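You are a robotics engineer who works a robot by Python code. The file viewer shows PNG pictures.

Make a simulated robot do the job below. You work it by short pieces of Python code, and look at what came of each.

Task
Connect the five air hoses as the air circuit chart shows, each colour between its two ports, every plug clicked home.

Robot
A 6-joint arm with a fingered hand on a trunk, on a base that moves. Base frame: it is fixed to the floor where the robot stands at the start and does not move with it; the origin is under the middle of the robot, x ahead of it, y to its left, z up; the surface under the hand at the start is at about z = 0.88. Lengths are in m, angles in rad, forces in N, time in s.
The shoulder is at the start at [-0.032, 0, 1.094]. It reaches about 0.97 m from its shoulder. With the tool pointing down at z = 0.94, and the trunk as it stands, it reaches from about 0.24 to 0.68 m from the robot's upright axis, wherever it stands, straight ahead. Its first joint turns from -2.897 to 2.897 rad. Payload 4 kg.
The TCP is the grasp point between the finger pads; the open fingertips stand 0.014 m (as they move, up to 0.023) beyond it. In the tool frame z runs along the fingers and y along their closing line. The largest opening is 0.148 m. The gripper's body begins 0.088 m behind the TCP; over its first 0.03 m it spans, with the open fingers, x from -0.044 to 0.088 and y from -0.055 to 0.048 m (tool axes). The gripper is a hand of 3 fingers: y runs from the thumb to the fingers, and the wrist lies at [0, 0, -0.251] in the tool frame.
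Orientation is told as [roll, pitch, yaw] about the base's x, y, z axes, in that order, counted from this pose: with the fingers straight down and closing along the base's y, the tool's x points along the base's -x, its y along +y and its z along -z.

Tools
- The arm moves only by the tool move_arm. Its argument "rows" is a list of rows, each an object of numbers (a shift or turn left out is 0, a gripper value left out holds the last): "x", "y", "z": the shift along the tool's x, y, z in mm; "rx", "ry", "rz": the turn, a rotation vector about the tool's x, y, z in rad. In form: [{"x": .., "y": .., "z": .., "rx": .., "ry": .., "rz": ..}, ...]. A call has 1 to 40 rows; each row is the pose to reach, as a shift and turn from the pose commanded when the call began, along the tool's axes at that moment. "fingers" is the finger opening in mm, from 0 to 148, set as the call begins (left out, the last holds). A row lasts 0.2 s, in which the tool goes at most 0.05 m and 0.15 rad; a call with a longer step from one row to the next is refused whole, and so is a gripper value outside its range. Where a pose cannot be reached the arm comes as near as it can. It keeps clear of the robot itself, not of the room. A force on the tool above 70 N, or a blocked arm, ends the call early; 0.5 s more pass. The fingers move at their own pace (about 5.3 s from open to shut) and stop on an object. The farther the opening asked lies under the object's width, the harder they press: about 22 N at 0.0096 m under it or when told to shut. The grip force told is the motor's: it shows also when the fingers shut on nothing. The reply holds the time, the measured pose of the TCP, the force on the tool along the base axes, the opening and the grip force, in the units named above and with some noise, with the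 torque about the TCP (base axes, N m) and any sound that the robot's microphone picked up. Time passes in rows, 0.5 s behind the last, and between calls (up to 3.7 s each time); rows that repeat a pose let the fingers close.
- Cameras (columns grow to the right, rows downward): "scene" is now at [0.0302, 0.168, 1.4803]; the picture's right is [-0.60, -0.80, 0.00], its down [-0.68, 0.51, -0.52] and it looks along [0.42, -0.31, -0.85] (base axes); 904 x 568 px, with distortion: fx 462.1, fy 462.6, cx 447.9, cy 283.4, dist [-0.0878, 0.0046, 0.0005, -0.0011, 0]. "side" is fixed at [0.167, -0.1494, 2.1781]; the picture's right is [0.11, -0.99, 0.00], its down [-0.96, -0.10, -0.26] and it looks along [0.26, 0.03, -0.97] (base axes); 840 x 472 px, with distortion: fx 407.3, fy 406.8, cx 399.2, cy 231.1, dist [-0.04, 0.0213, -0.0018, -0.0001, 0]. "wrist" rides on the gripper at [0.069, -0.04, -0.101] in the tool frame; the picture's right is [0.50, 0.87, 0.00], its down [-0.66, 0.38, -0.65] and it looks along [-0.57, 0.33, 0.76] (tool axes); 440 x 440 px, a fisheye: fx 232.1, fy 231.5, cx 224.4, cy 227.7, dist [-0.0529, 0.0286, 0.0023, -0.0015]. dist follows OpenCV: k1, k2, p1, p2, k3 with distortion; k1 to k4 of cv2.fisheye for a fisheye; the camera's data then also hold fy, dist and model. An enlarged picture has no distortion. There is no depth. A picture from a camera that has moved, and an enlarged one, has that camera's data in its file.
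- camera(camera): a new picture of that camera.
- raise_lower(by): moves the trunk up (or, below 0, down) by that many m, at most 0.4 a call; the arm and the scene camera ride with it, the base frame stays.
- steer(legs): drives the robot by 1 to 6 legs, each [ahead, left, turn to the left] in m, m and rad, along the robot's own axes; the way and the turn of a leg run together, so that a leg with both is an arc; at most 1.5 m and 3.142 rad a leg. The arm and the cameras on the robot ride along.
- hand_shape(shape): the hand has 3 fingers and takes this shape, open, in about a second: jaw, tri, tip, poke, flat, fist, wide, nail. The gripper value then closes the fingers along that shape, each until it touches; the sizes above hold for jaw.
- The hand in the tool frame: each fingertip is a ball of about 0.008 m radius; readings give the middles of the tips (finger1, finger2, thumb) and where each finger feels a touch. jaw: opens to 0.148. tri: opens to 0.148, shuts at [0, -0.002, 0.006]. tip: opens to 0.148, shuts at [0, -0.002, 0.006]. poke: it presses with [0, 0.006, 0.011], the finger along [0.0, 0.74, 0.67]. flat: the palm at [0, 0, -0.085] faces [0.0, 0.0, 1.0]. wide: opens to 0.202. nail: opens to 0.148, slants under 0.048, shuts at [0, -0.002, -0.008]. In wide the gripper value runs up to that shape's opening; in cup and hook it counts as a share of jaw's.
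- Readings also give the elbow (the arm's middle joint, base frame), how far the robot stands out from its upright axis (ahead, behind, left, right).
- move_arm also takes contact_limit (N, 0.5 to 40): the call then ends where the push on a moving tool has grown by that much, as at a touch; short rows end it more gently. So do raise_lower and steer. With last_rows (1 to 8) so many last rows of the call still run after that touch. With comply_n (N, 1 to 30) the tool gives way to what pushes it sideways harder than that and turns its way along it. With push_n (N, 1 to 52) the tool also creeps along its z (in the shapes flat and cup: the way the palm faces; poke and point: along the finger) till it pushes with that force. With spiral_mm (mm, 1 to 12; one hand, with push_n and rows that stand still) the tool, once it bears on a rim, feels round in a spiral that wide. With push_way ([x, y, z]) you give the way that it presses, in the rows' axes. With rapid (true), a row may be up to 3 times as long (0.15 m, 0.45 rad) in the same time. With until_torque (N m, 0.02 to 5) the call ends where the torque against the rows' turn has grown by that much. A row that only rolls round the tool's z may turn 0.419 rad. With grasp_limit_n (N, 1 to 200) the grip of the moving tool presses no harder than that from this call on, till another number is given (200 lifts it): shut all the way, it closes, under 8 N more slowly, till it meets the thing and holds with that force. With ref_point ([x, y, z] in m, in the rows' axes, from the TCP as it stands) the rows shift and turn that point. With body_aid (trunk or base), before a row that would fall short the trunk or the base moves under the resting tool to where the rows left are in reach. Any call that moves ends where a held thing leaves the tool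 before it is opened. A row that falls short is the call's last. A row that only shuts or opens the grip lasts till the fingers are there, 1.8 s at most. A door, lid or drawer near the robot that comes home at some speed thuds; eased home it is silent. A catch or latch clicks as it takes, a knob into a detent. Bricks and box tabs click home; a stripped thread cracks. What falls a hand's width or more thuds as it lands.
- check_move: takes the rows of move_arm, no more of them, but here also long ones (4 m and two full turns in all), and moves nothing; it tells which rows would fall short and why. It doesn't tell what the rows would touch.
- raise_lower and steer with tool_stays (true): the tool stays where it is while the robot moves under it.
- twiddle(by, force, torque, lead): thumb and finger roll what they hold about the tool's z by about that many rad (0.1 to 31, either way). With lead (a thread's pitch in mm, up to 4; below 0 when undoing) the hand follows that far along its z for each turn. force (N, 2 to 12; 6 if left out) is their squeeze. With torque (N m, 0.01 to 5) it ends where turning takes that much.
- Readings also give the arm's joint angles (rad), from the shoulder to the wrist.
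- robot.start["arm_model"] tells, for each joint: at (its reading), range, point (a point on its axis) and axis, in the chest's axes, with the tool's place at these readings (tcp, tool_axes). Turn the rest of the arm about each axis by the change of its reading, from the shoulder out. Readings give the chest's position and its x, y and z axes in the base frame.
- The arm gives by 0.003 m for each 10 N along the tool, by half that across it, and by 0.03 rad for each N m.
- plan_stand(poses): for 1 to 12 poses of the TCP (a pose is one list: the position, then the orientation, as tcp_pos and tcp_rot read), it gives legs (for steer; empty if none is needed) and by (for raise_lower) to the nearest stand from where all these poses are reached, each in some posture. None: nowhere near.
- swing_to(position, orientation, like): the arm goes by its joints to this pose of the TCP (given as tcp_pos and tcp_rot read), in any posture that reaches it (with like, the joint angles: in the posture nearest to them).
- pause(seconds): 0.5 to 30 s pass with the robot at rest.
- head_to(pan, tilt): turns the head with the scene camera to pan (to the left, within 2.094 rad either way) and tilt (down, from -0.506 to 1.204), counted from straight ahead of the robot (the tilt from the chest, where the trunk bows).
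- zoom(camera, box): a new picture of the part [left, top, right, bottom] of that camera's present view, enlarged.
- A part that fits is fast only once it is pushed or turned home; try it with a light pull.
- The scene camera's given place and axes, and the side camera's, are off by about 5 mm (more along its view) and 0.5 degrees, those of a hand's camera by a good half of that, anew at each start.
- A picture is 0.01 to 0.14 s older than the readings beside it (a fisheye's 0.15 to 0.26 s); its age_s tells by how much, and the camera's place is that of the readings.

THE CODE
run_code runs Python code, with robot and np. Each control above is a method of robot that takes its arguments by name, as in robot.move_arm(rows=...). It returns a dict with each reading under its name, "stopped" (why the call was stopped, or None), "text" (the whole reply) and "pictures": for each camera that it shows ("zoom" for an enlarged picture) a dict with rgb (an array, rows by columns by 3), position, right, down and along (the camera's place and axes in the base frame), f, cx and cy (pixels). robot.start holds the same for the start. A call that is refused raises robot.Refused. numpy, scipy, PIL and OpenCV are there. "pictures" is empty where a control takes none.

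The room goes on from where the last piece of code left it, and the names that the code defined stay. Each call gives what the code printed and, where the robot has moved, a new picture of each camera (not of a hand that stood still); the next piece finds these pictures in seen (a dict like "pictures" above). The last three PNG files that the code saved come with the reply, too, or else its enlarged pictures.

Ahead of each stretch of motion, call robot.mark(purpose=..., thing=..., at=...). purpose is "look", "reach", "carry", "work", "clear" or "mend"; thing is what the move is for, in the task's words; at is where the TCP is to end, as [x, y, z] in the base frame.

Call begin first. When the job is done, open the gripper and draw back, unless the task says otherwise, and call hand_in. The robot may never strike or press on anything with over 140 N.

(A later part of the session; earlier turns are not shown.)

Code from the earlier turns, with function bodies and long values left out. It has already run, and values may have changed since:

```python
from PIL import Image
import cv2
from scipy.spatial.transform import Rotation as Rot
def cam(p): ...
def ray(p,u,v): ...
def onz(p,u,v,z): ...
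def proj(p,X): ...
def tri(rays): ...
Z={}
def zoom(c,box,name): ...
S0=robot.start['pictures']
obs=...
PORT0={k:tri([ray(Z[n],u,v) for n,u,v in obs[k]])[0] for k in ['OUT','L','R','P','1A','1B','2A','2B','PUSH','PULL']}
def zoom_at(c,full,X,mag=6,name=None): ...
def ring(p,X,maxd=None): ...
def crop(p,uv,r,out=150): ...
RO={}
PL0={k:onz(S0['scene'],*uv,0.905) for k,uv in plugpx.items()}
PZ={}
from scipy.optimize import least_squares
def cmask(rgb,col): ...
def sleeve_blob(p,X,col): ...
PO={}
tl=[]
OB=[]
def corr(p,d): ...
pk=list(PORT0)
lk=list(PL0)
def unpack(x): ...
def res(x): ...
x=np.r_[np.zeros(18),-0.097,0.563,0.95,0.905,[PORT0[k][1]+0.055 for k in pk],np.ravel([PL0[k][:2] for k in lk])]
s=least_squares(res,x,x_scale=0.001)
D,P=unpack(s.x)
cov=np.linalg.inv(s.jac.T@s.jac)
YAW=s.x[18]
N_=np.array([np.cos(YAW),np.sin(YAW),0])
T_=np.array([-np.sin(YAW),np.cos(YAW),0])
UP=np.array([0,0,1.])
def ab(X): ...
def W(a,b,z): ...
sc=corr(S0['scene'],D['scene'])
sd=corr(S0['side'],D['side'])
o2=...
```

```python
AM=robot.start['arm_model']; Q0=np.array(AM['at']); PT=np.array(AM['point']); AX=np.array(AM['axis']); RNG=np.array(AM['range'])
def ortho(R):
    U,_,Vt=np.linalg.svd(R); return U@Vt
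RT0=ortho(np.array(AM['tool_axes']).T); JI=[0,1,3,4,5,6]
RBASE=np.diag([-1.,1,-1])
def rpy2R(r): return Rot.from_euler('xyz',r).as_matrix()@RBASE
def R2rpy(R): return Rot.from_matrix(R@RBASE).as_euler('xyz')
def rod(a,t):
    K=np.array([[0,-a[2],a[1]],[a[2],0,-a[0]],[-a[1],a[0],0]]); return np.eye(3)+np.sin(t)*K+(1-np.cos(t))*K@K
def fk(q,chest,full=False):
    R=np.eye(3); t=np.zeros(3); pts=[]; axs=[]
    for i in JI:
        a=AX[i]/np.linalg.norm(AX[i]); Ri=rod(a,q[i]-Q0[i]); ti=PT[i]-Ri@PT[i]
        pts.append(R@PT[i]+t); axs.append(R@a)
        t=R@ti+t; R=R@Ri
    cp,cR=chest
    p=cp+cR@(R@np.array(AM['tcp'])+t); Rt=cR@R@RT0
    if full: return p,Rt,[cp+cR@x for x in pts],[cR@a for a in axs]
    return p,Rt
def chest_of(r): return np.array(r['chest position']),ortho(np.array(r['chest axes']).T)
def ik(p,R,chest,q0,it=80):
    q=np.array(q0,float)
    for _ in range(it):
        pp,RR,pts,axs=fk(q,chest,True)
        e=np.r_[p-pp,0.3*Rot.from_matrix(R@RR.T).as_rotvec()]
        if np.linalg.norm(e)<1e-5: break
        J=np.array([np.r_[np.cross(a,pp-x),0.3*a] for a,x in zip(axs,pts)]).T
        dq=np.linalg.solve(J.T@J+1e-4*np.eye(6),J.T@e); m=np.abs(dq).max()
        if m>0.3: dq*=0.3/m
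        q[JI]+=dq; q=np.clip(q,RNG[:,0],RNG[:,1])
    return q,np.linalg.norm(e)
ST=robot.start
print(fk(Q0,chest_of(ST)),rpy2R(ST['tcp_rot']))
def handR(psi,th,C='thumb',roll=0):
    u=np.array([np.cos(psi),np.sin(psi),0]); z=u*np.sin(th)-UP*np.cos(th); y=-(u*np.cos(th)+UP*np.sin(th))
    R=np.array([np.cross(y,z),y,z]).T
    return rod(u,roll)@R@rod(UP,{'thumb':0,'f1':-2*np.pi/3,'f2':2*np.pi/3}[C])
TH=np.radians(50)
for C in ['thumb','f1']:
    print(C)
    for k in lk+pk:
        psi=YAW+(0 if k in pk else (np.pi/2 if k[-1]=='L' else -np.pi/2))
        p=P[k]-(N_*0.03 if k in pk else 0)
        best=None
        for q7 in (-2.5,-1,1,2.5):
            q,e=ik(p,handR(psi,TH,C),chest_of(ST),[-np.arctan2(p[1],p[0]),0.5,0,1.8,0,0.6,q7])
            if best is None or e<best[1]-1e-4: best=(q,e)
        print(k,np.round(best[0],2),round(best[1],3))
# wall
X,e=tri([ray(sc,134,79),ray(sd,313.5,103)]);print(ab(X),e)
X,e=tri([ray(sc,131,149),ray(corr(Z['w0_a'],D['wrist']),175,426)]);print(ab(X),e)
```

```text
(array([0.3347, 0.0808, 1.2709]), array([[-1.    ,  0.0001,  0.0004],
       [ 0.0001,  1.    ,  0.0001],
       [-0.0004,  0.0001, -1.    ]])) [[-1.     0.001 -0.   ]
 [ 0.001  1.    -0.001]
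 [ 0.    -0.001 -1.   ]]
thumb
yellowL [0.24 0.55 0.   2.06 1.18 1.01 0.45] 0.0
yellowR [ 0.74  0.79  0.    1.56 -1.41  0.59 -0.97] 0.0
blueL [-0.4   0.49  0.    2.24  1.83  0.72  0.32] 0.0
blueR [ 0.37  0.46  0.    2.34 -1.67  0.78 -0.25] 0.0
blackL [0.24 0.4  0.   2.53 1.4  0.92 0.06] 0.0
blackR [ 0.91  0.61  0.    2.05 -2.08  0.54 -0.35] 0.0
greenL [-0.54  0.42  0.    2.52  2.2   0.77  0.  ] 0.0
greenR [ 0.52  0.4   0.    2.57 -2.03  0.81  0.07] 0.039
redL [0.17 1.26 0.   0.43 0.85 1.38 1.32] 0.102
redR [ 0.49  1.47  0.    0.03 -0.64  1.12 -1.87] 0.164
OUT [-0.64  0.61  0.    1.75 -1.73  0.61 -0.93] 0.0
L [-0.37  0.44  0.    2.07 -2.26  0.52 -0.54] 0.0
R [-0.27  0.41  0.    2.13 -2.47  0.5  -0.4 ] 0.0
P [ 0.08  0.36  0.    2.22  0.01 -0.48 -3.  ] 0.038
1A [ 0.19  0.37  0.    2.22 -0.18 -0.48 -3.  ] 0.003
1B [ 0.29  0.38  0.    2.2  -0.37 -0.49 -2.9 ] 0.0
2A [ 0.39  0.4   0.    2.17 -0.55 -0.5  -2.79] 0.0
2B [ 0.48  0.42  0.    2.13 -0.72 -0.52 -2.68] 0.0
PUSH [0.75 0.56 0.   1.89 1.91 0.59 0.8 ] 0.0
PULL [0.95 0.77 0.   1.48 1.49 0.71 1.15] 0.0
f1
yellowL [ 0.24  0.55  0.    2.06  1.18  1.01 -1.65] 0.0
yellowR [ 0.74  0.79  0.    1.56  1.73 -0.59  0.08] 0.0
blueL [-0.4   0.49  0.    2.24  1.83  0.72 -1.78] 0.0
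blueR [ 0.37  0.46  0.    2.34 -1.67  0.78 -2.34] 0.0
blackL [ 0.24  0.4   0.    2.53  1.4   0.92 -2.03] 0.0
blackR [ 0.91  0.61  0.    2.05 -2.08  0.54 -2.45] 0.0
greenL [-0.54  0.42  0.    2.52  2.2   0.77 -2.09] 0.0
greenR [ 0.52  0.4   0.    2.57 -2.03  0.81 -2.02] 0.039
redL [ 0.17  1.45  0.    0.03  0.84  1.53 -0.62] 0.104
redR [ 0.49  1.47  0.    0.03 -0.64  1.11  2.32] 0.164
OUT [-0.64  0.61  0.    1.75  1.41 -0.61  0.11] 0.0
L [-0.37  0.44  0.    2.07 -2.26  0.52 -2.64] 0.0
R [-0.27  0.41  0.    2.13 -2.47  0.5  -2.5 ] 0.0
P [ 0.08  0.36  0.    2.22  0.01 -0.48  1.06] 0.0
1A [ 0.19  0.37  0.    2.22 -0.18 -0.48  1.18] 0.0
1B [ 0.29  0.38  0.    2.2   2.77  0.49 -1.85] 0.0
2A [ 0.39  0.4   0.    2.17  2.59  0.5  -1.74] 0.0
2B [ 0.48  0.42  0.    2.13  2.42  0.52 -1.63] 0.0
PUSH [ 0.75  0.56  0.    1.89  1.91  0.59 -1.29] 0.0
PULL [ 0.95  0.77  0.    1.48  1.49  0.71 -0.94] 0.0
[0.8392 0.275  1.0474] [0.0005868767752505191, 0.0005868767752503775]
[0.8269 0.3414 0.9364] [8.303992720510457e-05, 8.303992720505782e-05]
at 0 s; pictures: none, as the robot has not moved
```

```python
for i in range(3):
    r=robot.camera(camera='wrist'); print([k for k in r],r['text'],r['pictures']['wrist']['position'],r['pictures']['wrist']['along'])
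TH=np.radians(55)
CH=chest_of(ST)
def seed(p,psi): 
    d=psi-YAW
    return [-np.arctan2(p[1],p[0]),0.5,0,1.9,-1.1*d,-0.6,1.1]
for k in lk[:8]+pk:
    psi=YAW+(0 if k in pk else (np.pi/2 if k[-1]=='L' else -np.pi/2))
    p=P[k]-(N_*0.03 if k in pk else 0)+UP*0.012
    q,e=ik(p,handR(psi,TH,'f1'),CH,seed(p,psi)); print(k,np.round(q,2),round(e,3))
for k,psi in (('yellowL',YAW+np.pi/2),('yellowR',YAW-np.pi/2)):
    R=handR(psi,TH,'f1'); p=P[k]+UP*0.2
    q,e=ik(p,R,CH,seed(p,psi)); print(k,q,e)
    for f in np.linspace(0,1,9):
        pp,RR=fk(Q0+(q-Q0)*f,CH); a=np.array(ST['tcp_pos']); d=(p-a)/np.linalg.norm(p-a)
        print(round(f,2),ab(pp),RR[:,2],round(np.linalg.norm(np.cross(pp-a,d)),3))
```

```text
['stopped', 'text', 'taken', 'pictures'] taken [0.2659 0.0402 1.3732] [ 0.5677  0.3268 -0.7556]
['stopped', 'text', 'taken', 'pictures'] taken [0.2659 0.0402 1.3732] [ 0.5677  0.3268 -0.7556]
['stopped', 'text', 'taken', 'pictures'] taken [0.2659 0.0402 1.3732] [ 0.5677  0.3268 -0.7556]
yellowL [ 0.27  0.56  0.    2.05 -1.94 -1.1   1.46] 0.0
yellowR [ 0.72  0.78  0.    1.59  1.59 -0.65  0.22] 0.0
blueL [-0.37  0.5   0.    2.25 -1.28 -0.82  1.31] 0.0
blueR [ 0.34  0.47  0.    2.35  1.47 -0.88  0.84] 0.0
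blackL [ 0.29  0.42  0.    2.52 -1.77 -1.01  1.09] 0.0
blackR [ 0.89  0.6   0.    2.08  1.01 -0.64  0.77] 0.0
greenL [-0.5   0.43  0.    2.54 -0.96 -0.88  1.02] 0.0
greenR [ 0.47  0.41  0.    2.57  1.15 -0.91  1.14] 0.046
OUT [-0.65  0.6   0.    1.79  1.28 -0.69  0.25] 0.0
L [-0.39  0.44  0.    2.11  0.79 -0.63  0.61] 0.0
R [-0.28  0.4   0.    2.18  0.6  -0.61  0.72] 0.0
P [ 0.08  0.36  0.    2.27  0.02 -0.6   1.06] 0.0
1A [ 0.19  0.36  0.    2.26 -0.15 -0.61  1.15] 0.0
1B [ 0.3   0.37  0.    2.25 -0.32 -0.61  1.24] 0.0
2A [ 0.4   0.39  0.    2.21 -0.48 -0.62  1.33] 0.0
2B [ 0.49  0.42  0.    2.17 -0.64 -0.63  1.42] 0.0
PUSH [ 0.77  0.55  0.    1.93 -1.11 -0.68  1.72] 0.0
PULL [ 0.97  0.76  0.    1.52 -1.51 -0.76  2.06] 0.0
yellowL [ 0.2845  0.1749  0.      1.9821 -2.1095 -1.3149  1.8908] 1.311891207620461e-07
0.0 [0.3248 0.1142 1.2709] [ 0.0004  0.0001 -1.    ] 0.001
0.12 [0.432  0.0601 1.252 ] [ 0.3095 -0.195  -0.9307] 0.108
0.25 [0.5221 0.017  1.2594] [ 0.5723 -0.3234 -0.7536] 0.206
0.38 [0.5897 0.0044 1.2733] [ 0.7766 -0.3083 -0.5494] 0.272
0.5 [0.6291 0.0253 1.2715] [ 0.9023 -0.139  -0.4081] 0.298
0.62 [0.6324 0.067  1.2411] [ 0.9142  0.135  -0.3822] 0.28
0.75 [0.5929 0.1094 1.1863] [ 0.7774  0.4324 -0.4569] 0.217
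0.88 [0.5108 0.1337 1.1267] [ 0.4853  0.6756 -0.555 ] 0.118
1.0 [0.3988 0.1295 1.0884] [ 0.0828  0.815  -0.5736] 0.0
yellowR [ 0.7571  0.4817  0.      1.5281  2.0219 -0.7098 -0.358 ] 2.7730963331848447e-07
0.0 [0.3248 0.1142 1.2709] [ 0.0004  0.0001 -1.    ] 0.001
0.12 [0.4054 0.1533 1.2506] [ 0.1736  0.2552 -0.9512] 0.089
0.25 [0.4994 0.1551 1.2491] [ 0.4122  0.3982 -0.8194] 0.18
0.38 [0.5946 0.1039 1.2564] [ 0.6695  0.3655 -0.6467] 0.265
0.5 [ 0.6684 -0.004   1.2593] [ 0.8606  0.1447 -0.4883] 0.324
0.62 [ 0.6953 -0.1543  1.2458] [ 0.8961 -0.2067 -0.3927] 0.333
0.75 [ 0.6588 -0.3169  1.2102] [ 0.7247 -0.5714 -0.385 ] 0.277
0.88 [ 0.5596 -0.4537  1.1545] [ 0.3665 -0.81   -0.4578] 0.158
1.0 [ 0.4189 -0.5331  1.0884] [-0.0828 -0.815  -0.5736] 0.0
at 0 s; pictures: none, as the robot has not moved
```

```python
from scipy.spatial.transform import Slerp
CDIR={'f1':np.array([np.cos(np.pi/6),0.5,0]),'thumb':np.array([0,-1.,0]),'f2':np.array([-np.cos(np.pi/6),0.5,0])}
G=-0.5*0.0175*CDIR['f1']+np.array([0,0,0.009])
class St: pass
S=St(); S.r=ST; S.p=np.array(ST['tcp_pos']); S.R=rpy2R(ST['tcp_rot']); S.log=[]
def meas(r=None):
    r=r or S.r; return np.array(r['tcp_pos']),rpy2R(r['tcp_rot'])
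def torows(poses,p0=None,R0=None):
    p0=S.p if p0 is None else p0; R0=S.R if R0 is None else R0
    rows=[]
    for p,R in poses:
        d=R0.T@(p-p0)*1000; w=Rot.from_matrix(R0.T@R).as_rotvec()
        rows.append(dict(zip(['x','y','z','rx','ry','rz'],[float(v) for v in np.r_[d,w]])))
    return rows
def brief(r):
    return {k:r[k] for k in r if k not in('text','pictures','shape','elbow','stands out','chest axes','head pan, tilt','trunk travel left (down, up)')}
Rg=handR(YAW+np.pi/2,TH,'f1'); pg=P['yellowL']-0.008*T_-Rg@G; ppre=pg+UP*0.05-T_*0.015
qpre,e=ik(ppre,Rg,CH,seed(ppre,YAW+np.pi/2)); print(qpre,e)
qmid=np.array([-0.03,-0.08,0,2.0,-0.7,0.4,-0.1])
leg1=[fk(Q0+(qmid-Q0)*f,CH) for f in np.linspace(0,1,13)[1:]]
for p,R in leg1: print(ab(p),R[:,2])
a=leg1[-1][0]; d=(ppre-a)/np.linalg.norm(ppre-a)
for f in np.linspace(0,1,9):
    pp,RR=fk(qmid+(qpre-qmid)*f,CH); print(round(f,2),ab(pp),RR[:,2],round(np.linalg.norm(np.cross(pp-a,d)),3))
print(robot.check_move(rows=torows(leg1))['text'])
print([round(Rot.from_matrix(leg1[i][1].T@leg1[i+1][1]).magnitude(),3) for i in range(11)])
```

```text
[ 0.3276  0.4561  0.      2.04   -2.0334 -1.1785  1.5613] 6.544250810445386e-07
[0.3491 0.1017 1.2556] [ 0.0678 -0.0427 -0.9968]
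[0.3722 0.0885 1.2418] [ 0.1334 -0.0863 -0.9873]
[0.3942 0.075  1.2294] [ 0.1972 -0.1288 -0.9719]
[0.4149 0.0617 1.2184] [ 0.259  -0.1685 -0.9511]
[0.4342 0.049  1.2085] [ 0.3188 -0.2037 -0.9257]
[0.452  0.0374 1.1995] [ 0.3765 -0.2328 -0.8967]
[0.4683 0.0273 1.1913] [ 0.4321 -0.2547 -0.8651]
[0.4831 0.0189 1.1836] [ 0.4853 -0.2682 -0.8322]
[0.4961 0.0124 1.176 ] [ 0.5359 -0.2726 -0.799 ]
[0.5074 0.0081 1.1685] [ 0.5836 -0.2675 -0.7667]
[0.5168 0.0059 1.1606] [ 0.6277 -0.2525 -0.7363]
[0.5241 0.006  1.1524] [ 0.6678 -0.2278 -0.7086]
0.0 [0.5241 0.006  1.1524] [ 0.6678 -0.2278 -0.7086] 0.0
0.12 [0.5579 0.0093 1.1404] [ 0.7464 -0.1657 -0.6446] 0.036
0.25 [0.5797 0.0216 1.1208] [ 0.7921 -0.0567 -0.6078] 0.066
0.38 [0.5873 0.04   1.0936] [ 0.7954  0.087  -0.5998] 0.088
0.5 [0.579  0.0609 1.0603] [ 0.7486  0.2506 -0.6138] 0.101
0.62 [0.5542 0.0807 1.0247] [ 0.6478  0.4188 -0.6363] 0.099
0.75 [0.5138 0.0961 0.9915] [ 0.4956  0.577  -0.6492] 0.082
0.88 [0.4605 0.1045 0.9655] [ 0.3017  0.7124 -0.6336] 0.048
1.0 [0.3988 0.1042 0.9507] [ 0.0828  0.815  -0.5736] 0.0
every row is in reach
fingertips at the last pose, as now bent (base frame): [[0.524, 0.03, 1.12], [0.581, -0.068, 1.205], [0.475, -0.103, 1.117]]
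[0.134, 0.127, 0.12, 0.112, 0.105, 0.098, 0.091, 0.085, 0.08, 0.077, 0.075]
at 0 s; pictures: scene, wrist, side
```

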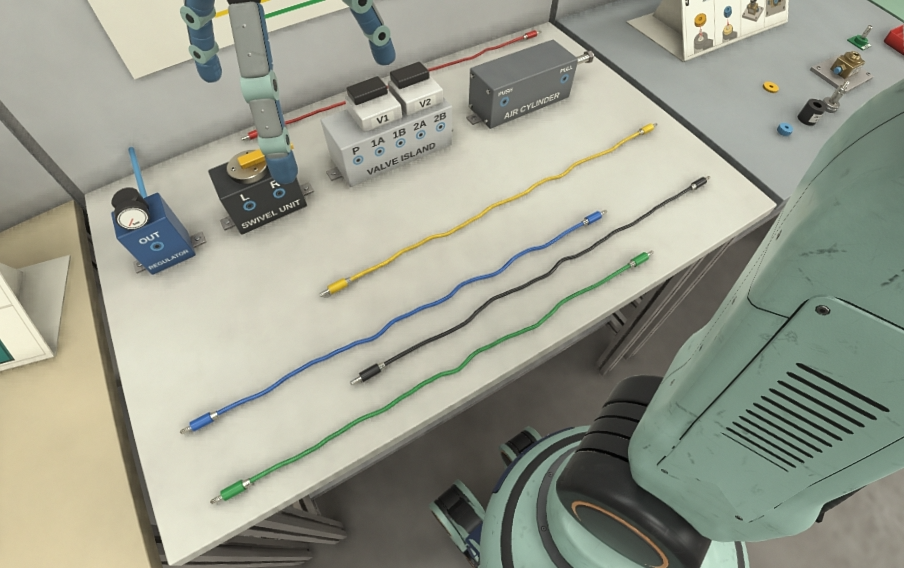

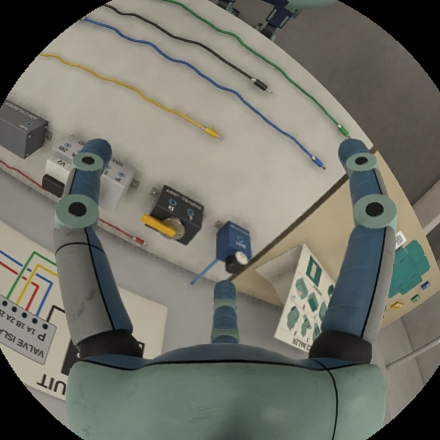

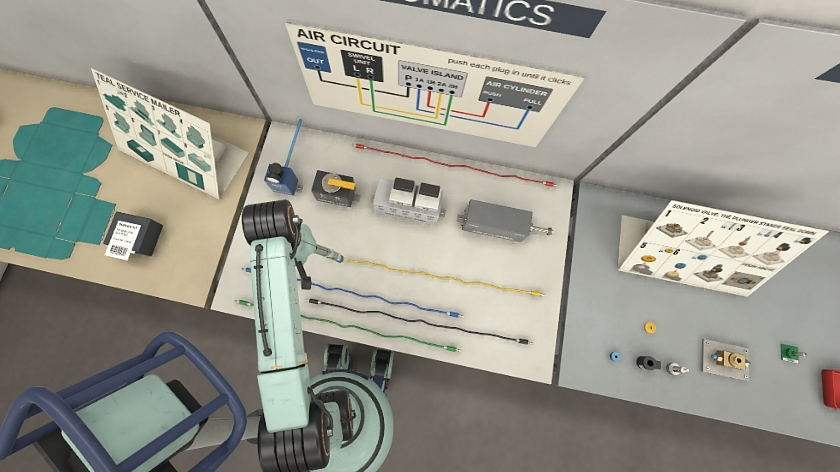

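```python
def upd(r,p=None,R=None):
    S.r=r; S.log.append({k:v for k,v in r.items() if k!='pictures'})
    if p is None or r['stopped']: S.p,S.R=meas(r)
    else: S.p,S.R=np.array(p),np.array(R)
    return r
def go(poses,**kw):
    rows=torows(poses)
    r=robot.move_arm(rows=rows,**kw); return upd(r,*poses[-1])
qmid=np.array([-0.03,-0.2,0,2.08,-0.7,0.4,-0.1])
leg1=[fk(Q0+(qmid-Q0)*f,CH) for f in np.linspace(0,1,13)[1:]]
robot.mark(purpose='reach',thing='yellow hose, left plug',at=[float(v) for v in pg])
r=go(leg1,fingers=30); print(r['text'])
Wm=r['pictures']['wrist'] if 'wrist' in r['pictures'] else robot.camera(camera='wrist')['pictures']['wrist']
MID={k:zoom_at('wrist',Wm,P[k],4) for k in ['OUT','L','R','P','1A','1B','2A','2B','yellowL','redL']}; MIDr=S.log[-1]
if not r['stopped']:
    r=robot.swing_to(position=[float(v) for v in ppre],orientation=[float(v) for v in R2rpy(Rg)],like=[float(v) for v in qpre]); upd(r,ppre,Rg); print(r['text']); print(ppre,R2rpy(Rg))
```

```text
t: 2.9
tcp_pos: [0.4902, -0.0465, 1.1762]
tcp_rot: [0.523, -0.655, -1.071]
contact_force: [0.8, -0.2, -0.1]
wrist_torque: [-0.01, -0.01, -0.01]
width: 0.0292
gripper_force: 0.1
shape: jaw
fingertips: [[0.0201, 0.0111, 0.0065], [-0.0198, 0.0115, 0.0058], [-0.0005, -0.023, 0.0058]]
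joint angles: [-0.033, -0.195, 0.0, 2.075, -0.686, 0.403, -0.112]
elbow: [-0.0069, 0.0024, 1.4701]
joints allow a turn about the tool's z of: [3.142, -2.967]
trunk travel left (down, up): [-0.246, 0.071]
robot x, y, heading: [-0.0022, -0.0015, -0.001]
stands out: [0.524, 0.295, 0.351, 0.26]
chest position: [-0.0624, -0.0002, 1.0989]
chest axes: [[0.9876, 0.0, -0.1572], [0.0, 1.0, 0.0], [0.1572, 0.0, 0.9876]]
head pan, tilt: [-0.642, 1.023]
t: 5.3
tcp_pos: [0.4073, 0.0629, 0.9516]
tcp_rot: [0.625, 0.784, -0.876]
contact_force: [0.0, -0.1, -0.4]
wrist_torque: [-0.01, -0.01, 0.05]
width: 0.0293
gripper_force: 0.0
shape: jaw
fingertips: [[0.0201, 0.0111, 0.0065], [-0.0198, 0.0115, 0.0058], [-0.0005, -0.023, 0.0058]]
joint angles: [0.33, 0.452, 0.0, 2.046, -2.033, -1.178, 1.553]
elbow: [0.2046, -0.065, 1.3816]
trunk travel left (down, up): [-0.246, 0.071]
robot x, y, heading: [-0.0022, -0.0015, -0.001]
stands out: [0.462, 0.295, 0.351, 0.26]
chest position: [-0.0626, -0.0002, 1.0989]
chest axes: [[0.9876, 0.0, -0.157], [0.0, 1.0, 0.0], [0.157, 0.0, 0.9876]]
head pan, tilt: [-0.642, 1.023]
[0.4072 0.0634 0.9507] [ 0.6201  0.7887 -0.8833]
at 5 s; pictures: scene, wrist, side, 102_zoom.png, 103_zoom.png, 104_zoom.png
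```

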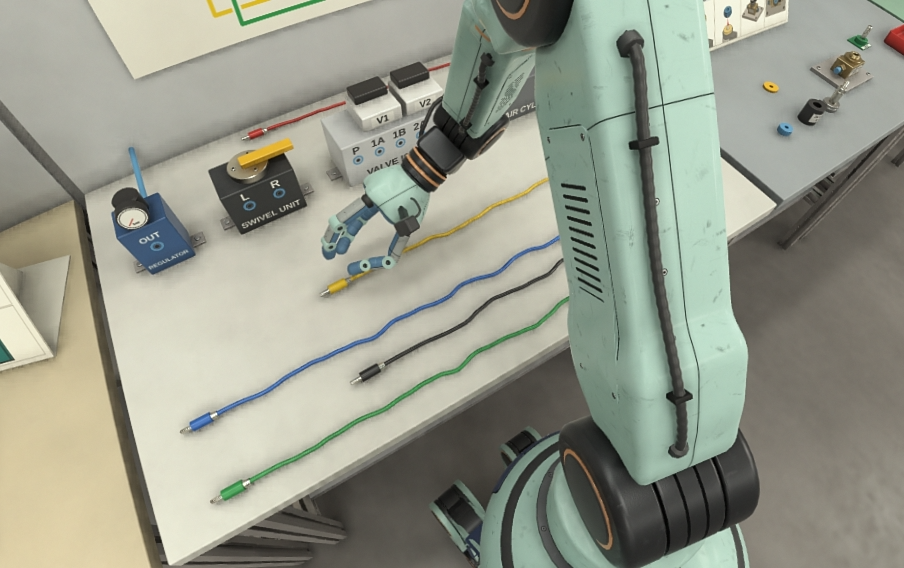

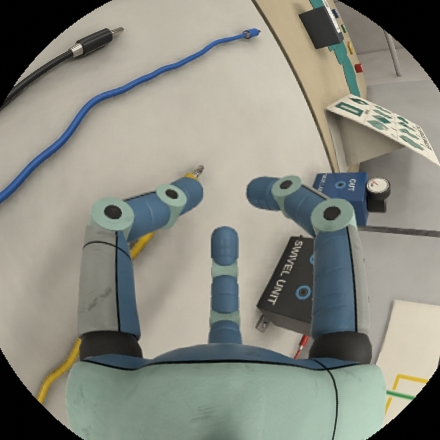

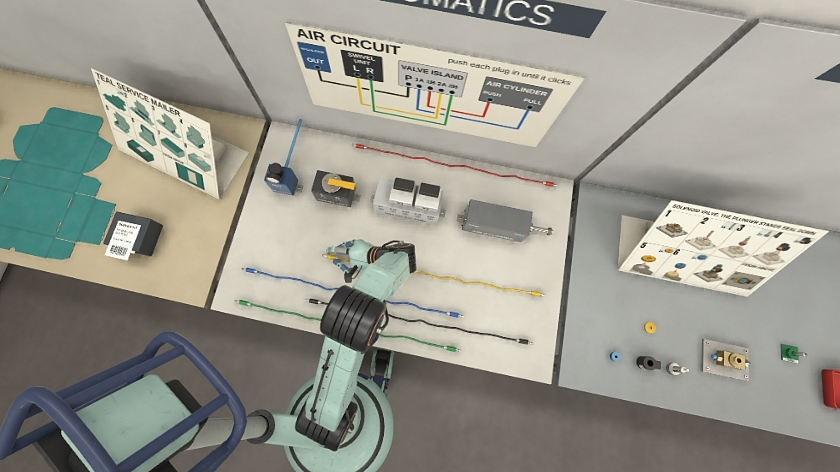

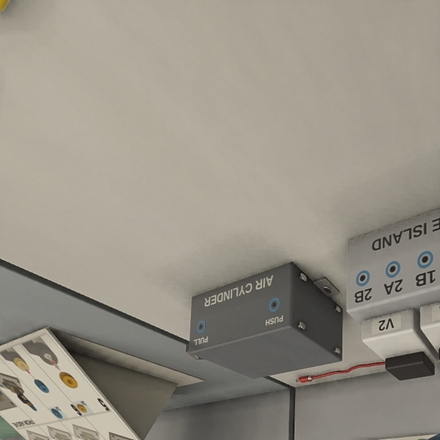

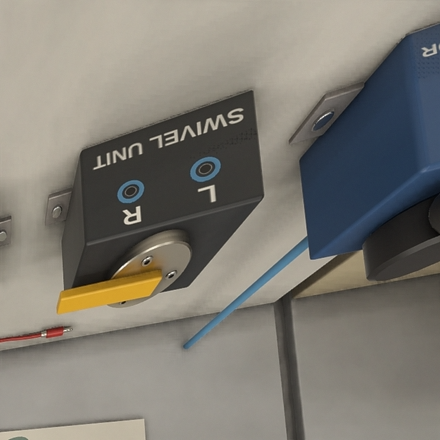

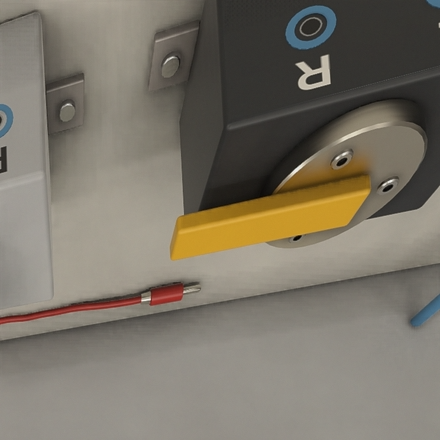

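```python
zoom('scene',[290,180,470,300],'h_sc'); zoom('wrist',[80,120,370,410],'h_w')
wp=seen['wrist']; p,R=meas()
# joints lie in each finger's radial plane: intersect wrist rays with plane offset by half width
def onplane(c,uv,cd,off):
    o,d=ray(c,*uv); o=R.T@(o-p); d=R.T@d; n=np.cross(UP,cd); n*=np.sign(n@o)
    X=o+d*(off-n@o)/(n@d); return np.array([X@cd,X[2]])
for nm,uv in [('base',(108,346)),('pip',(113,213)),('dip',(172,194))]: print('thumb',nm,onplane(wp,uv,CDIR['thumb'],0.0085))
for nm,uv in [('base',(342,346)),('pip',(333,213)),('dip',(286,185))]: print('f1',nm,onplane(wp,uv,CDIR['f1'],0.0085))
print([proj(wp,p+R@np.array(f)) for f in S.r['fingertips']])
tiles=[]
NEW=[]
for k in ['OUT','L','R','P','1A','1B','2A','2B']:
    z=MID[k]; e=ring(z,P[k],0.012)
    if e is not None:
        t,M=crop(z,e[0],max(e[1])*0.8,120); cv2.ellipse(t,((60,60),(e[1][0]*M[0,0],e[1][1]*M[0,0]),e[2]),(255,0,0),1); cv2.putText(t,k,(2,12),0,0.5,(255,255,0)); tiles.append(t); NEW.append(('mid',k,cam(z),np.array(e[0])))
for k in ['OUT','L','R']:
    z=zoom_at('wrist',wp,P[k]); e=ring(z,P[k],0.012)
    if e is not None:
        t,M=crop(z,e[0],max(e[1])*0.8,120); cv2.ellipse(t,((60,60),(e[1][0]*M[0,0],e[1][1]*M[0,0]),e[2]),(255,0,0),1); cv2.putText(t,k,(2,12),0,0.5,(255,255,0)); tiles.append(t); NEW.append(('pre',k,cam(z),np.array(e[0])))
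Image.fromarray(np.hstack(tiles)).save('rings.png')
for v,k,c,uv in NEW:
    o,d=ray(corr(c,D['wrist']),*uv); e=(P[k]-o)-d*((P[k]-o)@d); print(v,k,ab(e)*1000)
```

```text
thumb base [ 0.0391 -0.087 ]
thumb pip [ 0.0524 -0.0407]
thumb dip [ 0.033  -0.0141]
f1 base [ 0.0389 -0.0871]
f1 pip [ 0.051  -0.0401]
f1 dip [ 0.0382 -0.0101]
[array([259.9954, 191.9679]), array([224.9422, 238.1493]), array([188.6794, 193.9567])]
mid L [-4.2703 -0.4032 -3.8853]
mid R [-3.8728 -0.2607 -3.3908]
mid P [-2.6939 -0.6784 -2.1791]
mid 1A [-2.4064 -0.8426 -1.7816]
mid 1B [-2.1853 -1.2268 -1.2967]
mid 2A [-1.8962 -1.6098 -0.6372]
mid 2B [-1.8341 -1.8908 -0.1256]
pre OUT [ 1.1569 -0.2302  1.9677]
pre L [1.695  2.7449 7.2033]
pre R [0.4787 0.5852 1.627 ]
at 5 s; pictures: h_sc.png, h_w.png, rings.png
```

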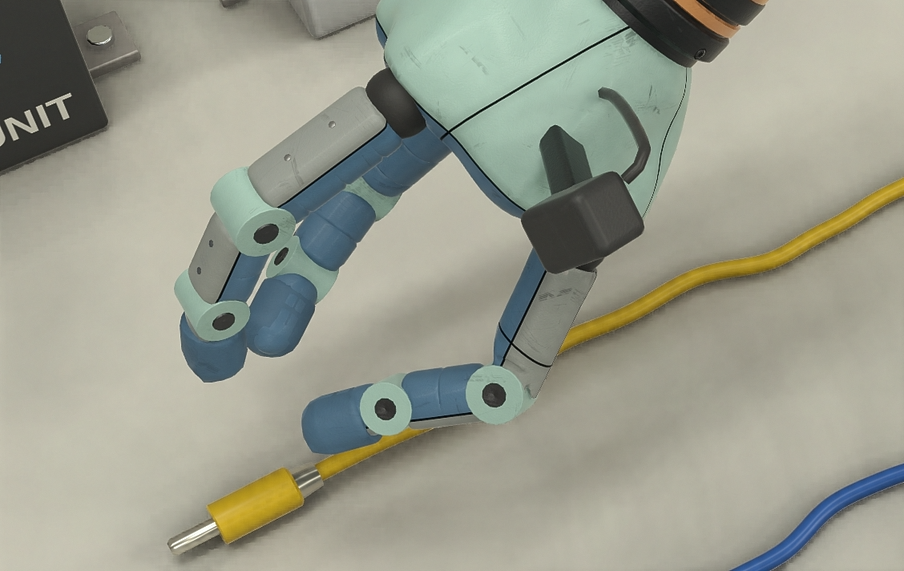

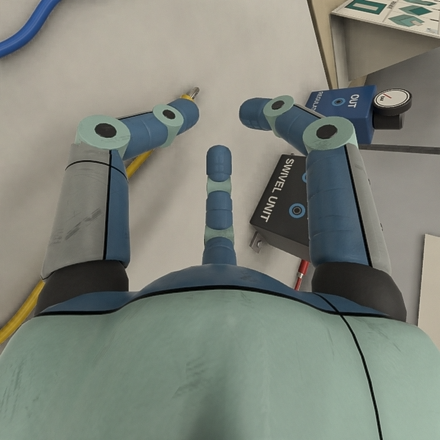

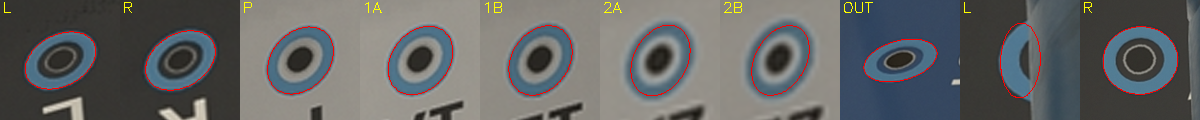

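```python
def tipsW(r=None):
    r=r or S.r; p,R=meas(r); return [p+R@np.array(f) for f in r['fingertips']]
def overlay(c,z,X,rad,out=420,extra=()):
    q=corr(z,D[c]); s=q['f']/((X-q['position'])@q['along'])
    t,M=crop(z,proj(q,X),rad*s,out)
    for f in tipsW():
        uv=M@np.r_[proj(q,f),1]; rr=0.008*q['f']/((f-q['position'])@q['along'])*M[0,0]
        cv2.circle(t,(int(round(uv[0])),int(round(uv[1]))),int(round(rr)),(255,0,255),1)
    for f in extra:
        uv=M@np.r_[proj(q,f),1]; cv2.circle(t,(int(round(uv[0])),int(round(uv[1]))),2,(255,0,0),-1)
    return t
X=(p+P['yellowL'])/2
zs={c:zoom_at(c,seen[c],X if c!='wrist' else p,6 if c!='wrist' else 3) for c in ['scene','side','wrist']}
Image.fromarray(np.hstack([overlay(c,zs[c],X if c!='wrist' else p,0.055 if c!='wrist' else 0.042,extra=[P['yellowL']]) for c in zs])).save('ov.png')
print(zs['wrist']['age_s'],cam(seen['scene']))
```

```text
0.206 {'position': array([0.0301, 0.1681, 1.4804]), 'right': array([-0.5984, -0.8012,  0.    ]), 'down': array([-0.6835,  0.5105, -0.5218]), 'along': array([ 0.4181, -0.3122, -0.8531]), 'f': 462.1, 'cx': 447.9, 'cy': 283.4, 'fy': 462.6, 'dist': array([-0.0878,  0.0046,  0.0005, -0.0011,  0.    ]), 'model': 'radial', 'age_s': 0.017}
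at 5 s; pictures: ov.png
```

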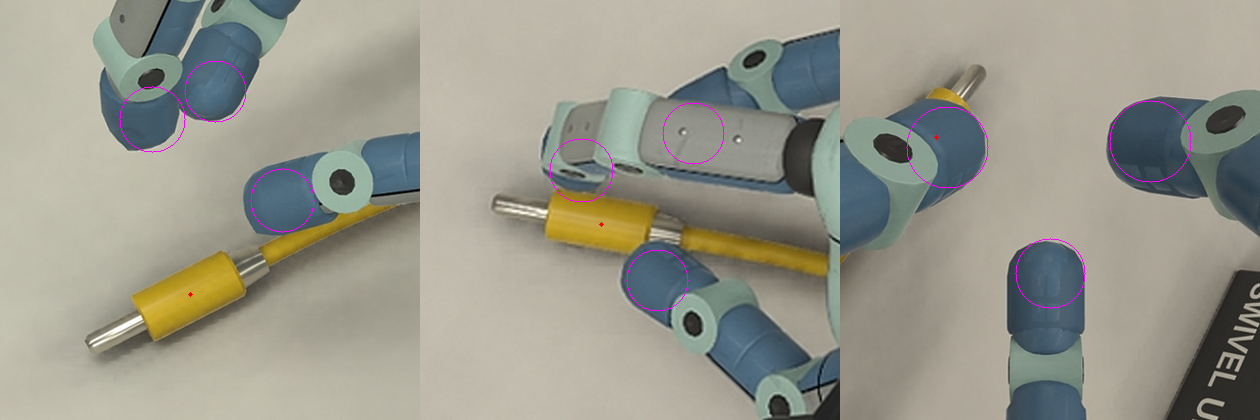

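```python
G=-0.5*0.0178*CDIR['f1']+np.array([0,0,0.006])
def ease(n): 
    f=np.arange(1,n+1)/n; return f*f*(3-2*f)
def line(p1,R1,n,p0=None,R0=None,fs=None):
    p0=S.p if p0 is None else p0; R0=S.R if R0 is None else R0
    w=Rot.from_matrix(R0.T@R1).as_rotvec()
    return [(p0+(p1-p0)*f,R0@Rot.from_rotvec(w*f).as_matrix()) for f in (ease(n) if fs is None else fs)]
def say(r=None):
    r=r or S.r
    print('\n'.join(l for l in r['text'].split('\n') if not l.startswith(('shape','elbow','trunk travel','robot x','stands out','chest','head pan','joints allow'))))
    print('tips ab',[np.round(ab(t),4).tolist() for t in tipsW(r)])
pin=P['yellowL']-0.0075*T_; pin[2]=0.8910
pg=pin-Rg@G
r=go(line(pg+UP*0.005,Rg,5)+[(pg+UP*dz,Rg) for dz in np.arange(0.004,-0.0041,-0.001)],contact_limit=2.5); say()
def views(X,rad=0.045,extra=(),name='ov.png',cams=('scene','side','wrist')):
    global zs
    zs={}
    for c in cams:
        f=robot.camera(camera=c)['pictures'][c]; zs[c]=zoom_at(c,f,X,6 if c!='wrist' else 3)
    Image.fromarray(np.hstack([overlay(c,zs[c],X,rad,extra=extra) for c in zs])).save(name)
views(P['yellowL'],extra=[P['yellowL']])
```

```text
t: 9.1
tcp_pos: [0.4076, 0.0821, 0.9007]
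tcp_rot: [0.625, 0.784, -0.876]
contact_force: [0.0, -0.9, 0.1]
wrist_torque: [-0.04, -0.02, 0.0]
width: 0.0294
gripper_force: 0.2
fingertips: [[0.0201, 0.0111, 0.0065], [-0.0198, 0.0115, 0.0058], [-0.0005, -0.023, 0.0058]]
touch: [-, -, [-0.0046, -0.0241, 0.0151]]
joint angles: [0.283, 0.559, 0.0, 2.053, -1.951, -1.108, 1.452]
stopped in row 12: the force on the tool changed by as much as was asked; the commanded pose now lies on the row's line, as far along as the tool got
tips ab [[0.3966, 0.1414, 0.9158], [0.4172, 0.1211, 0.8882], [0.3776, 0.1207, 0.8875]]
at 9 s; pictures: scene, wrist, side, ov.png
```

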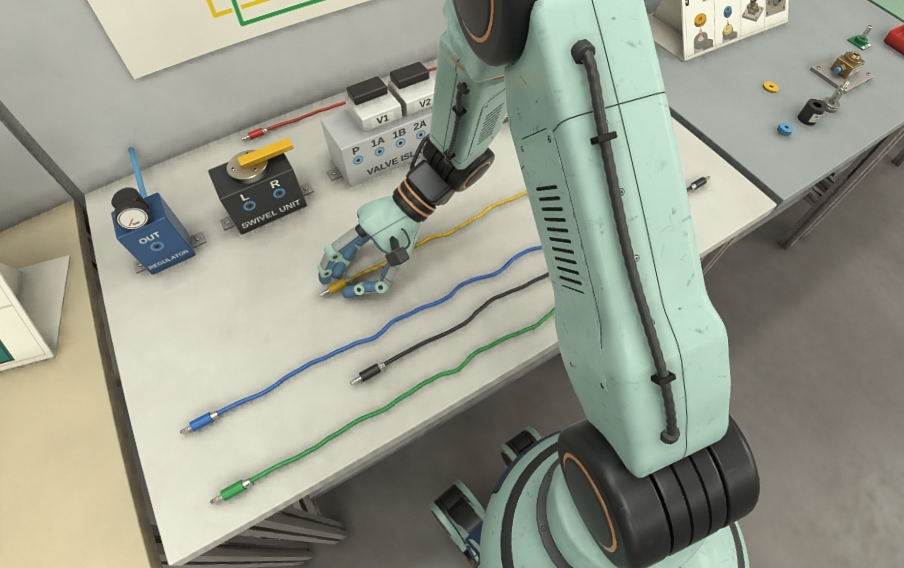

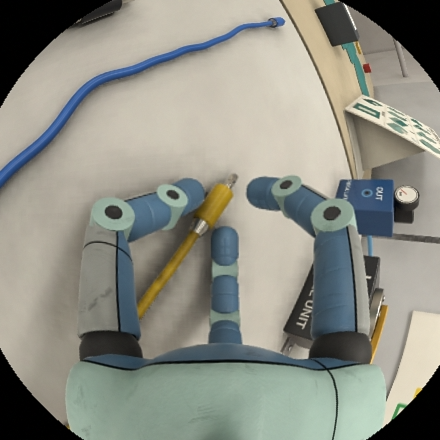

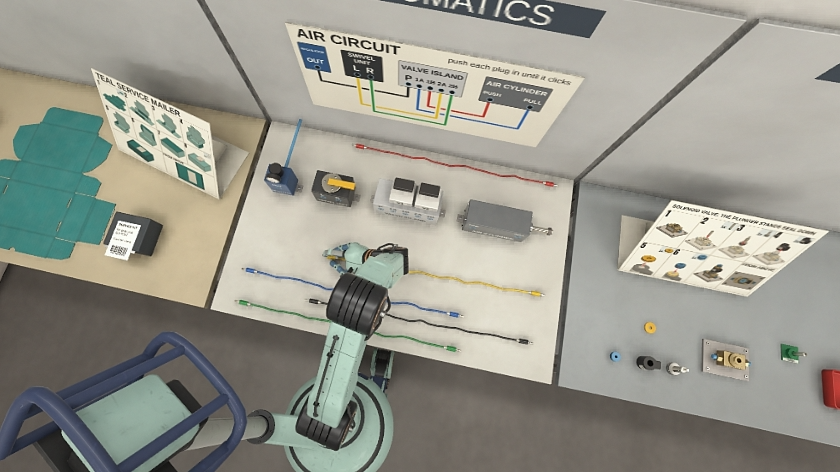

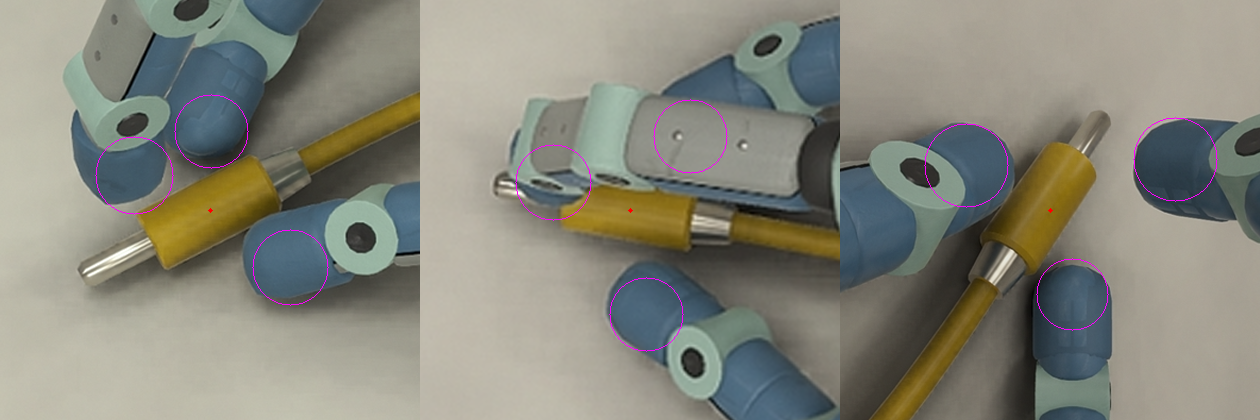

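```python
S.R=Rg; S.p=np.array([pg[0],pg[1],S.p[2]])
r=go(line(S.p+0.001*N_-0.0012*UP,Rg,3),fingers=12); say()
views(P['yellowL'],extra=[P['yellowL']])
```

```text
t: 10.8
tcp_pos: [0.4093, 0.0809, 0.9024]
tcp_rot: [0.626, 0.786, -0.877]
contact_force: [-0.7, 0.3, 3.8]
wrist_torque: [0.04, 0.01, 0.0]
width: 0.0138
gripper_force: 5.0
fingertips: [[0.0062, 0.0023, 0.0014], [-0.0058, 0.0066, 0.0027], [0.0003, -0.0101, 0.0026]]
touch: [-, [-0.003, 0.0035, 0.0069], [-0.0024, -0.0082, 0.0071]]
joint angles: [0.283, 0.56, 0.0, 2.046, -1.953, -1.11, 1.454]
tips ab [[0.3979, 0.1267, 0.9069], [0.4077, 0.1231, 0.8995], [0.3902, 0.1212, 0.8969]]
at 11 s; pictures: scene, wrist, side, ov.png
```

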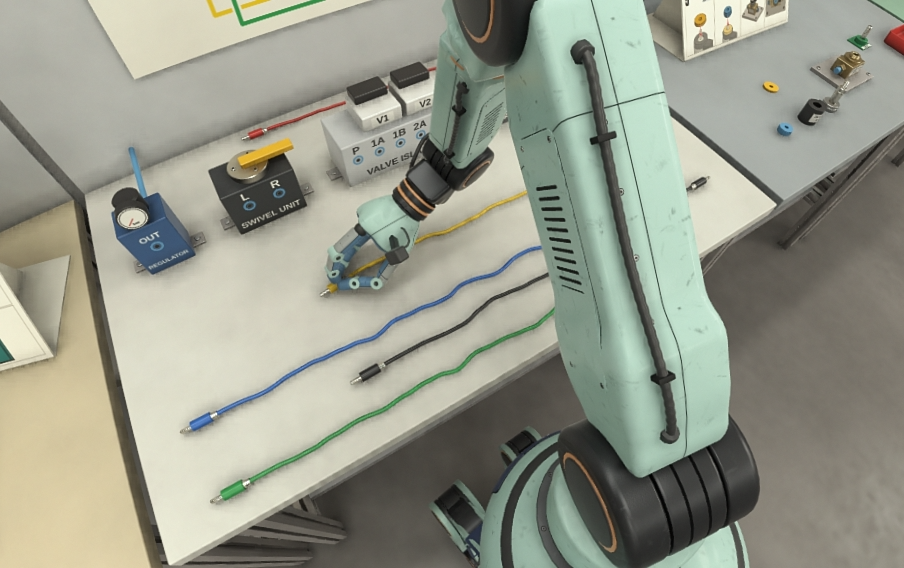

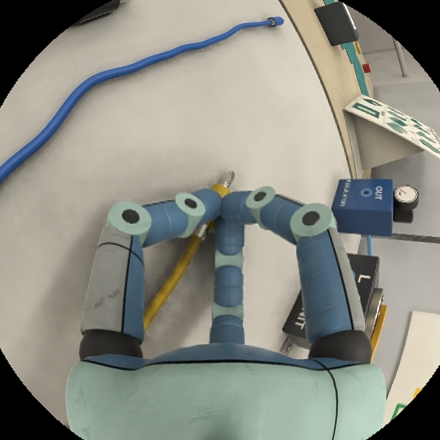

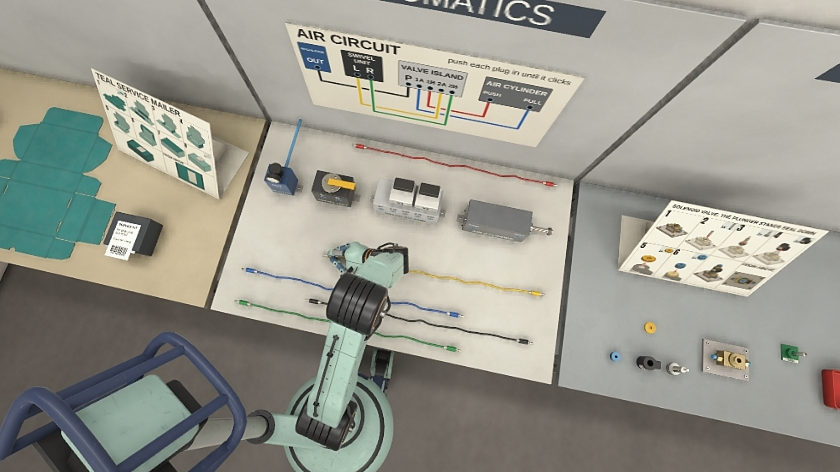

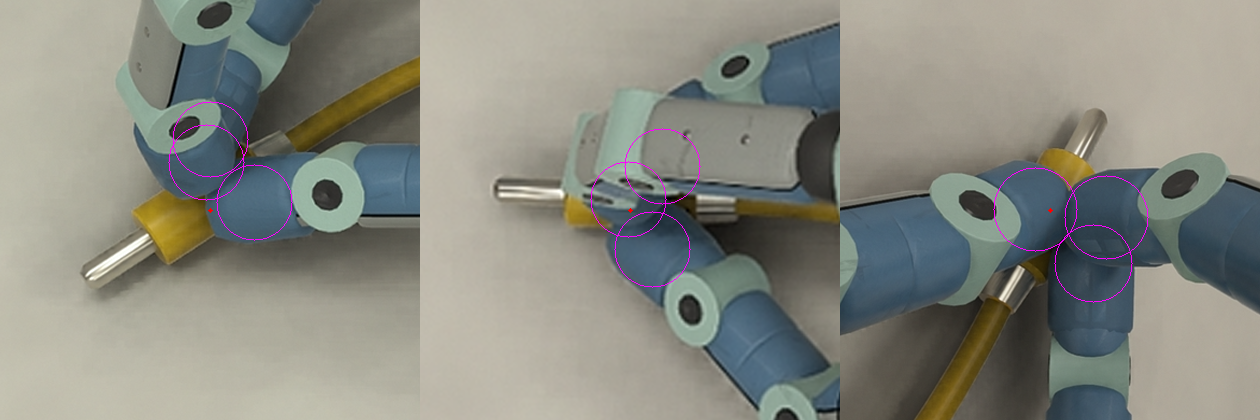

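```python
def mark(pu,th,at): robot.mark(purpose=pu,thing=th,at=[float(v) for v in at])
mark('mend','yellow hose, left plug',S.p)
r=go(line(S.p-0.001*UP,Rg,3),fingers=30); say()
r=go(line(S.p-0.0015*UP,Rg,3),fingers=18,grasp_limit_n=3); say()
print(S.p)
views(P['yellowL'],extra=[P['yellowL']])
```

```text
t: 12.2
tcp_pos: [0.4096, 0.082, 0.9012]
tcp_rot: [0.626, 0.786, -0.877]
contact_force: [-0.3, -0.4, 5.9]
wrist_torque: [0.05, 0.08, 0.0]
width: 0.03
gripper_force: 0.2
fingertips: [[0.0205, 0.0103, 0.0055], [-0.0197, 0.0115, 0.0065], [-0.0002, -0.0216, 0.0055]]
touch: [-, [-0.0268, 0.0108, 0.011], [-0.0051, -0.0229, 0.0144]]
joint angles: [0.284, 0.564, 0.0, 2.046, -1.953, -1.11, 1.452]
tips ab [[0.3978, 0.1406, 0.9168], [0.4191, 0.1219, 0.8883], [0.3807, 0.1211, 0.889]]
t: 13.2
tcp_pos: [0.4094, 0.0803, 0.8996]
tcp_rot: [0.626, 0.784, -0.876]
contact_force: [-0.4, -0.6, -0.2]
wrist_torque: [-0.01, 0.0, 0.01]
width: 0.0175
gripper_force: 0.0
fingertips: [[0.0142, 0.0079, 0.0065], [-0.0151, 0.0077, 0.0059], [0.0002, -0.0168, 0.0059]]
joint angles: [0.284, 0.565, 0.0, 2.046, -1.953, -1.108, 1.449]
tips ab [[0.3988, 0.1359, 0.9092], [0.4135, 0.1208, 0.8887], [0.3846, 0.1213, 0.8894]]
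[0.4101 0.0812 0.897 ]
at 13 s; pictures: scene, wrist, side, ov.png
```

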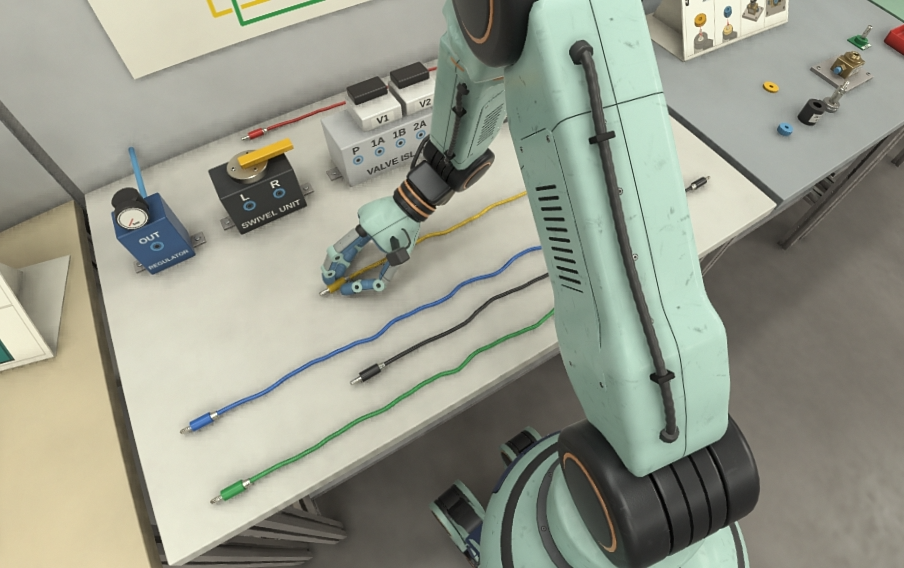

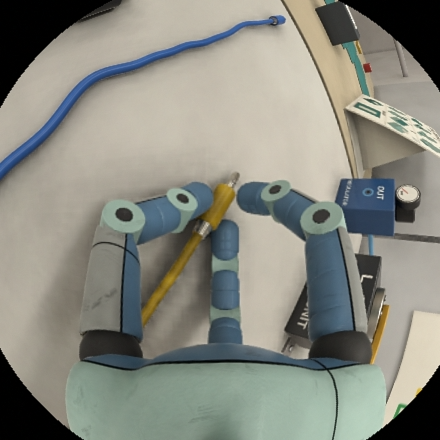

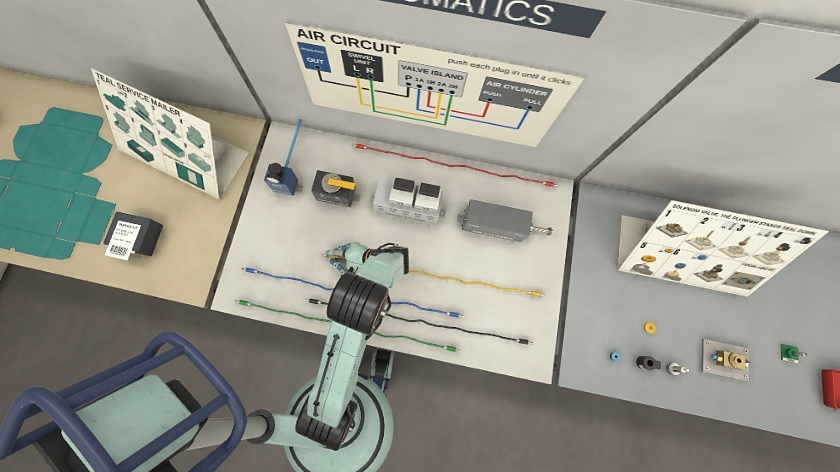

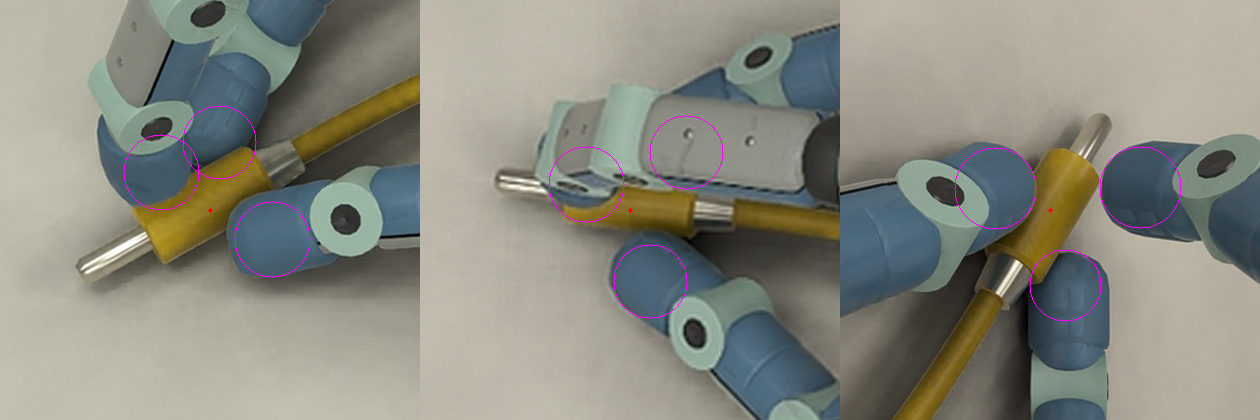

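```python
r=go(line(S.p-0.002*UP,Rg,2),fingers=12,grasp_limit_n=3); say()
views(P['yellowL'],extra=[P['yellowL']])
```

```text
t: 13.8
tcp_pos: [0.4102, 0.0808, 0.8978]
tcp_rot: [0.625, 0.786, -0.876]
contact_force: [-1.5, -0.4, 2.0]
wrist_torque: [0.02, 0.07, -0.02]
width: 0.0158
gripper_force: 2.4
fingertips: [[0.01, 0.0054, 0.0056], [-0.0122, 0.0081, 0.0055], [0.0, -0.0153, 0.0046]]
touch: [-, [-0.0102, 0.0017, 0.0061], [-0.0038, -0.0124, 0.0108]]
joint angles: [0.283, 0.571, 0.0, 2.044, -1.951, -1.108, 1.447]
tips ab [[0.3995, 0.1329, 0.9039], [0.4131, 0.1226, 0.8894], [0.3867, 0.1212, 0.8888]]
at 14 s; pictures: scene, wrist, side, ov.png
```

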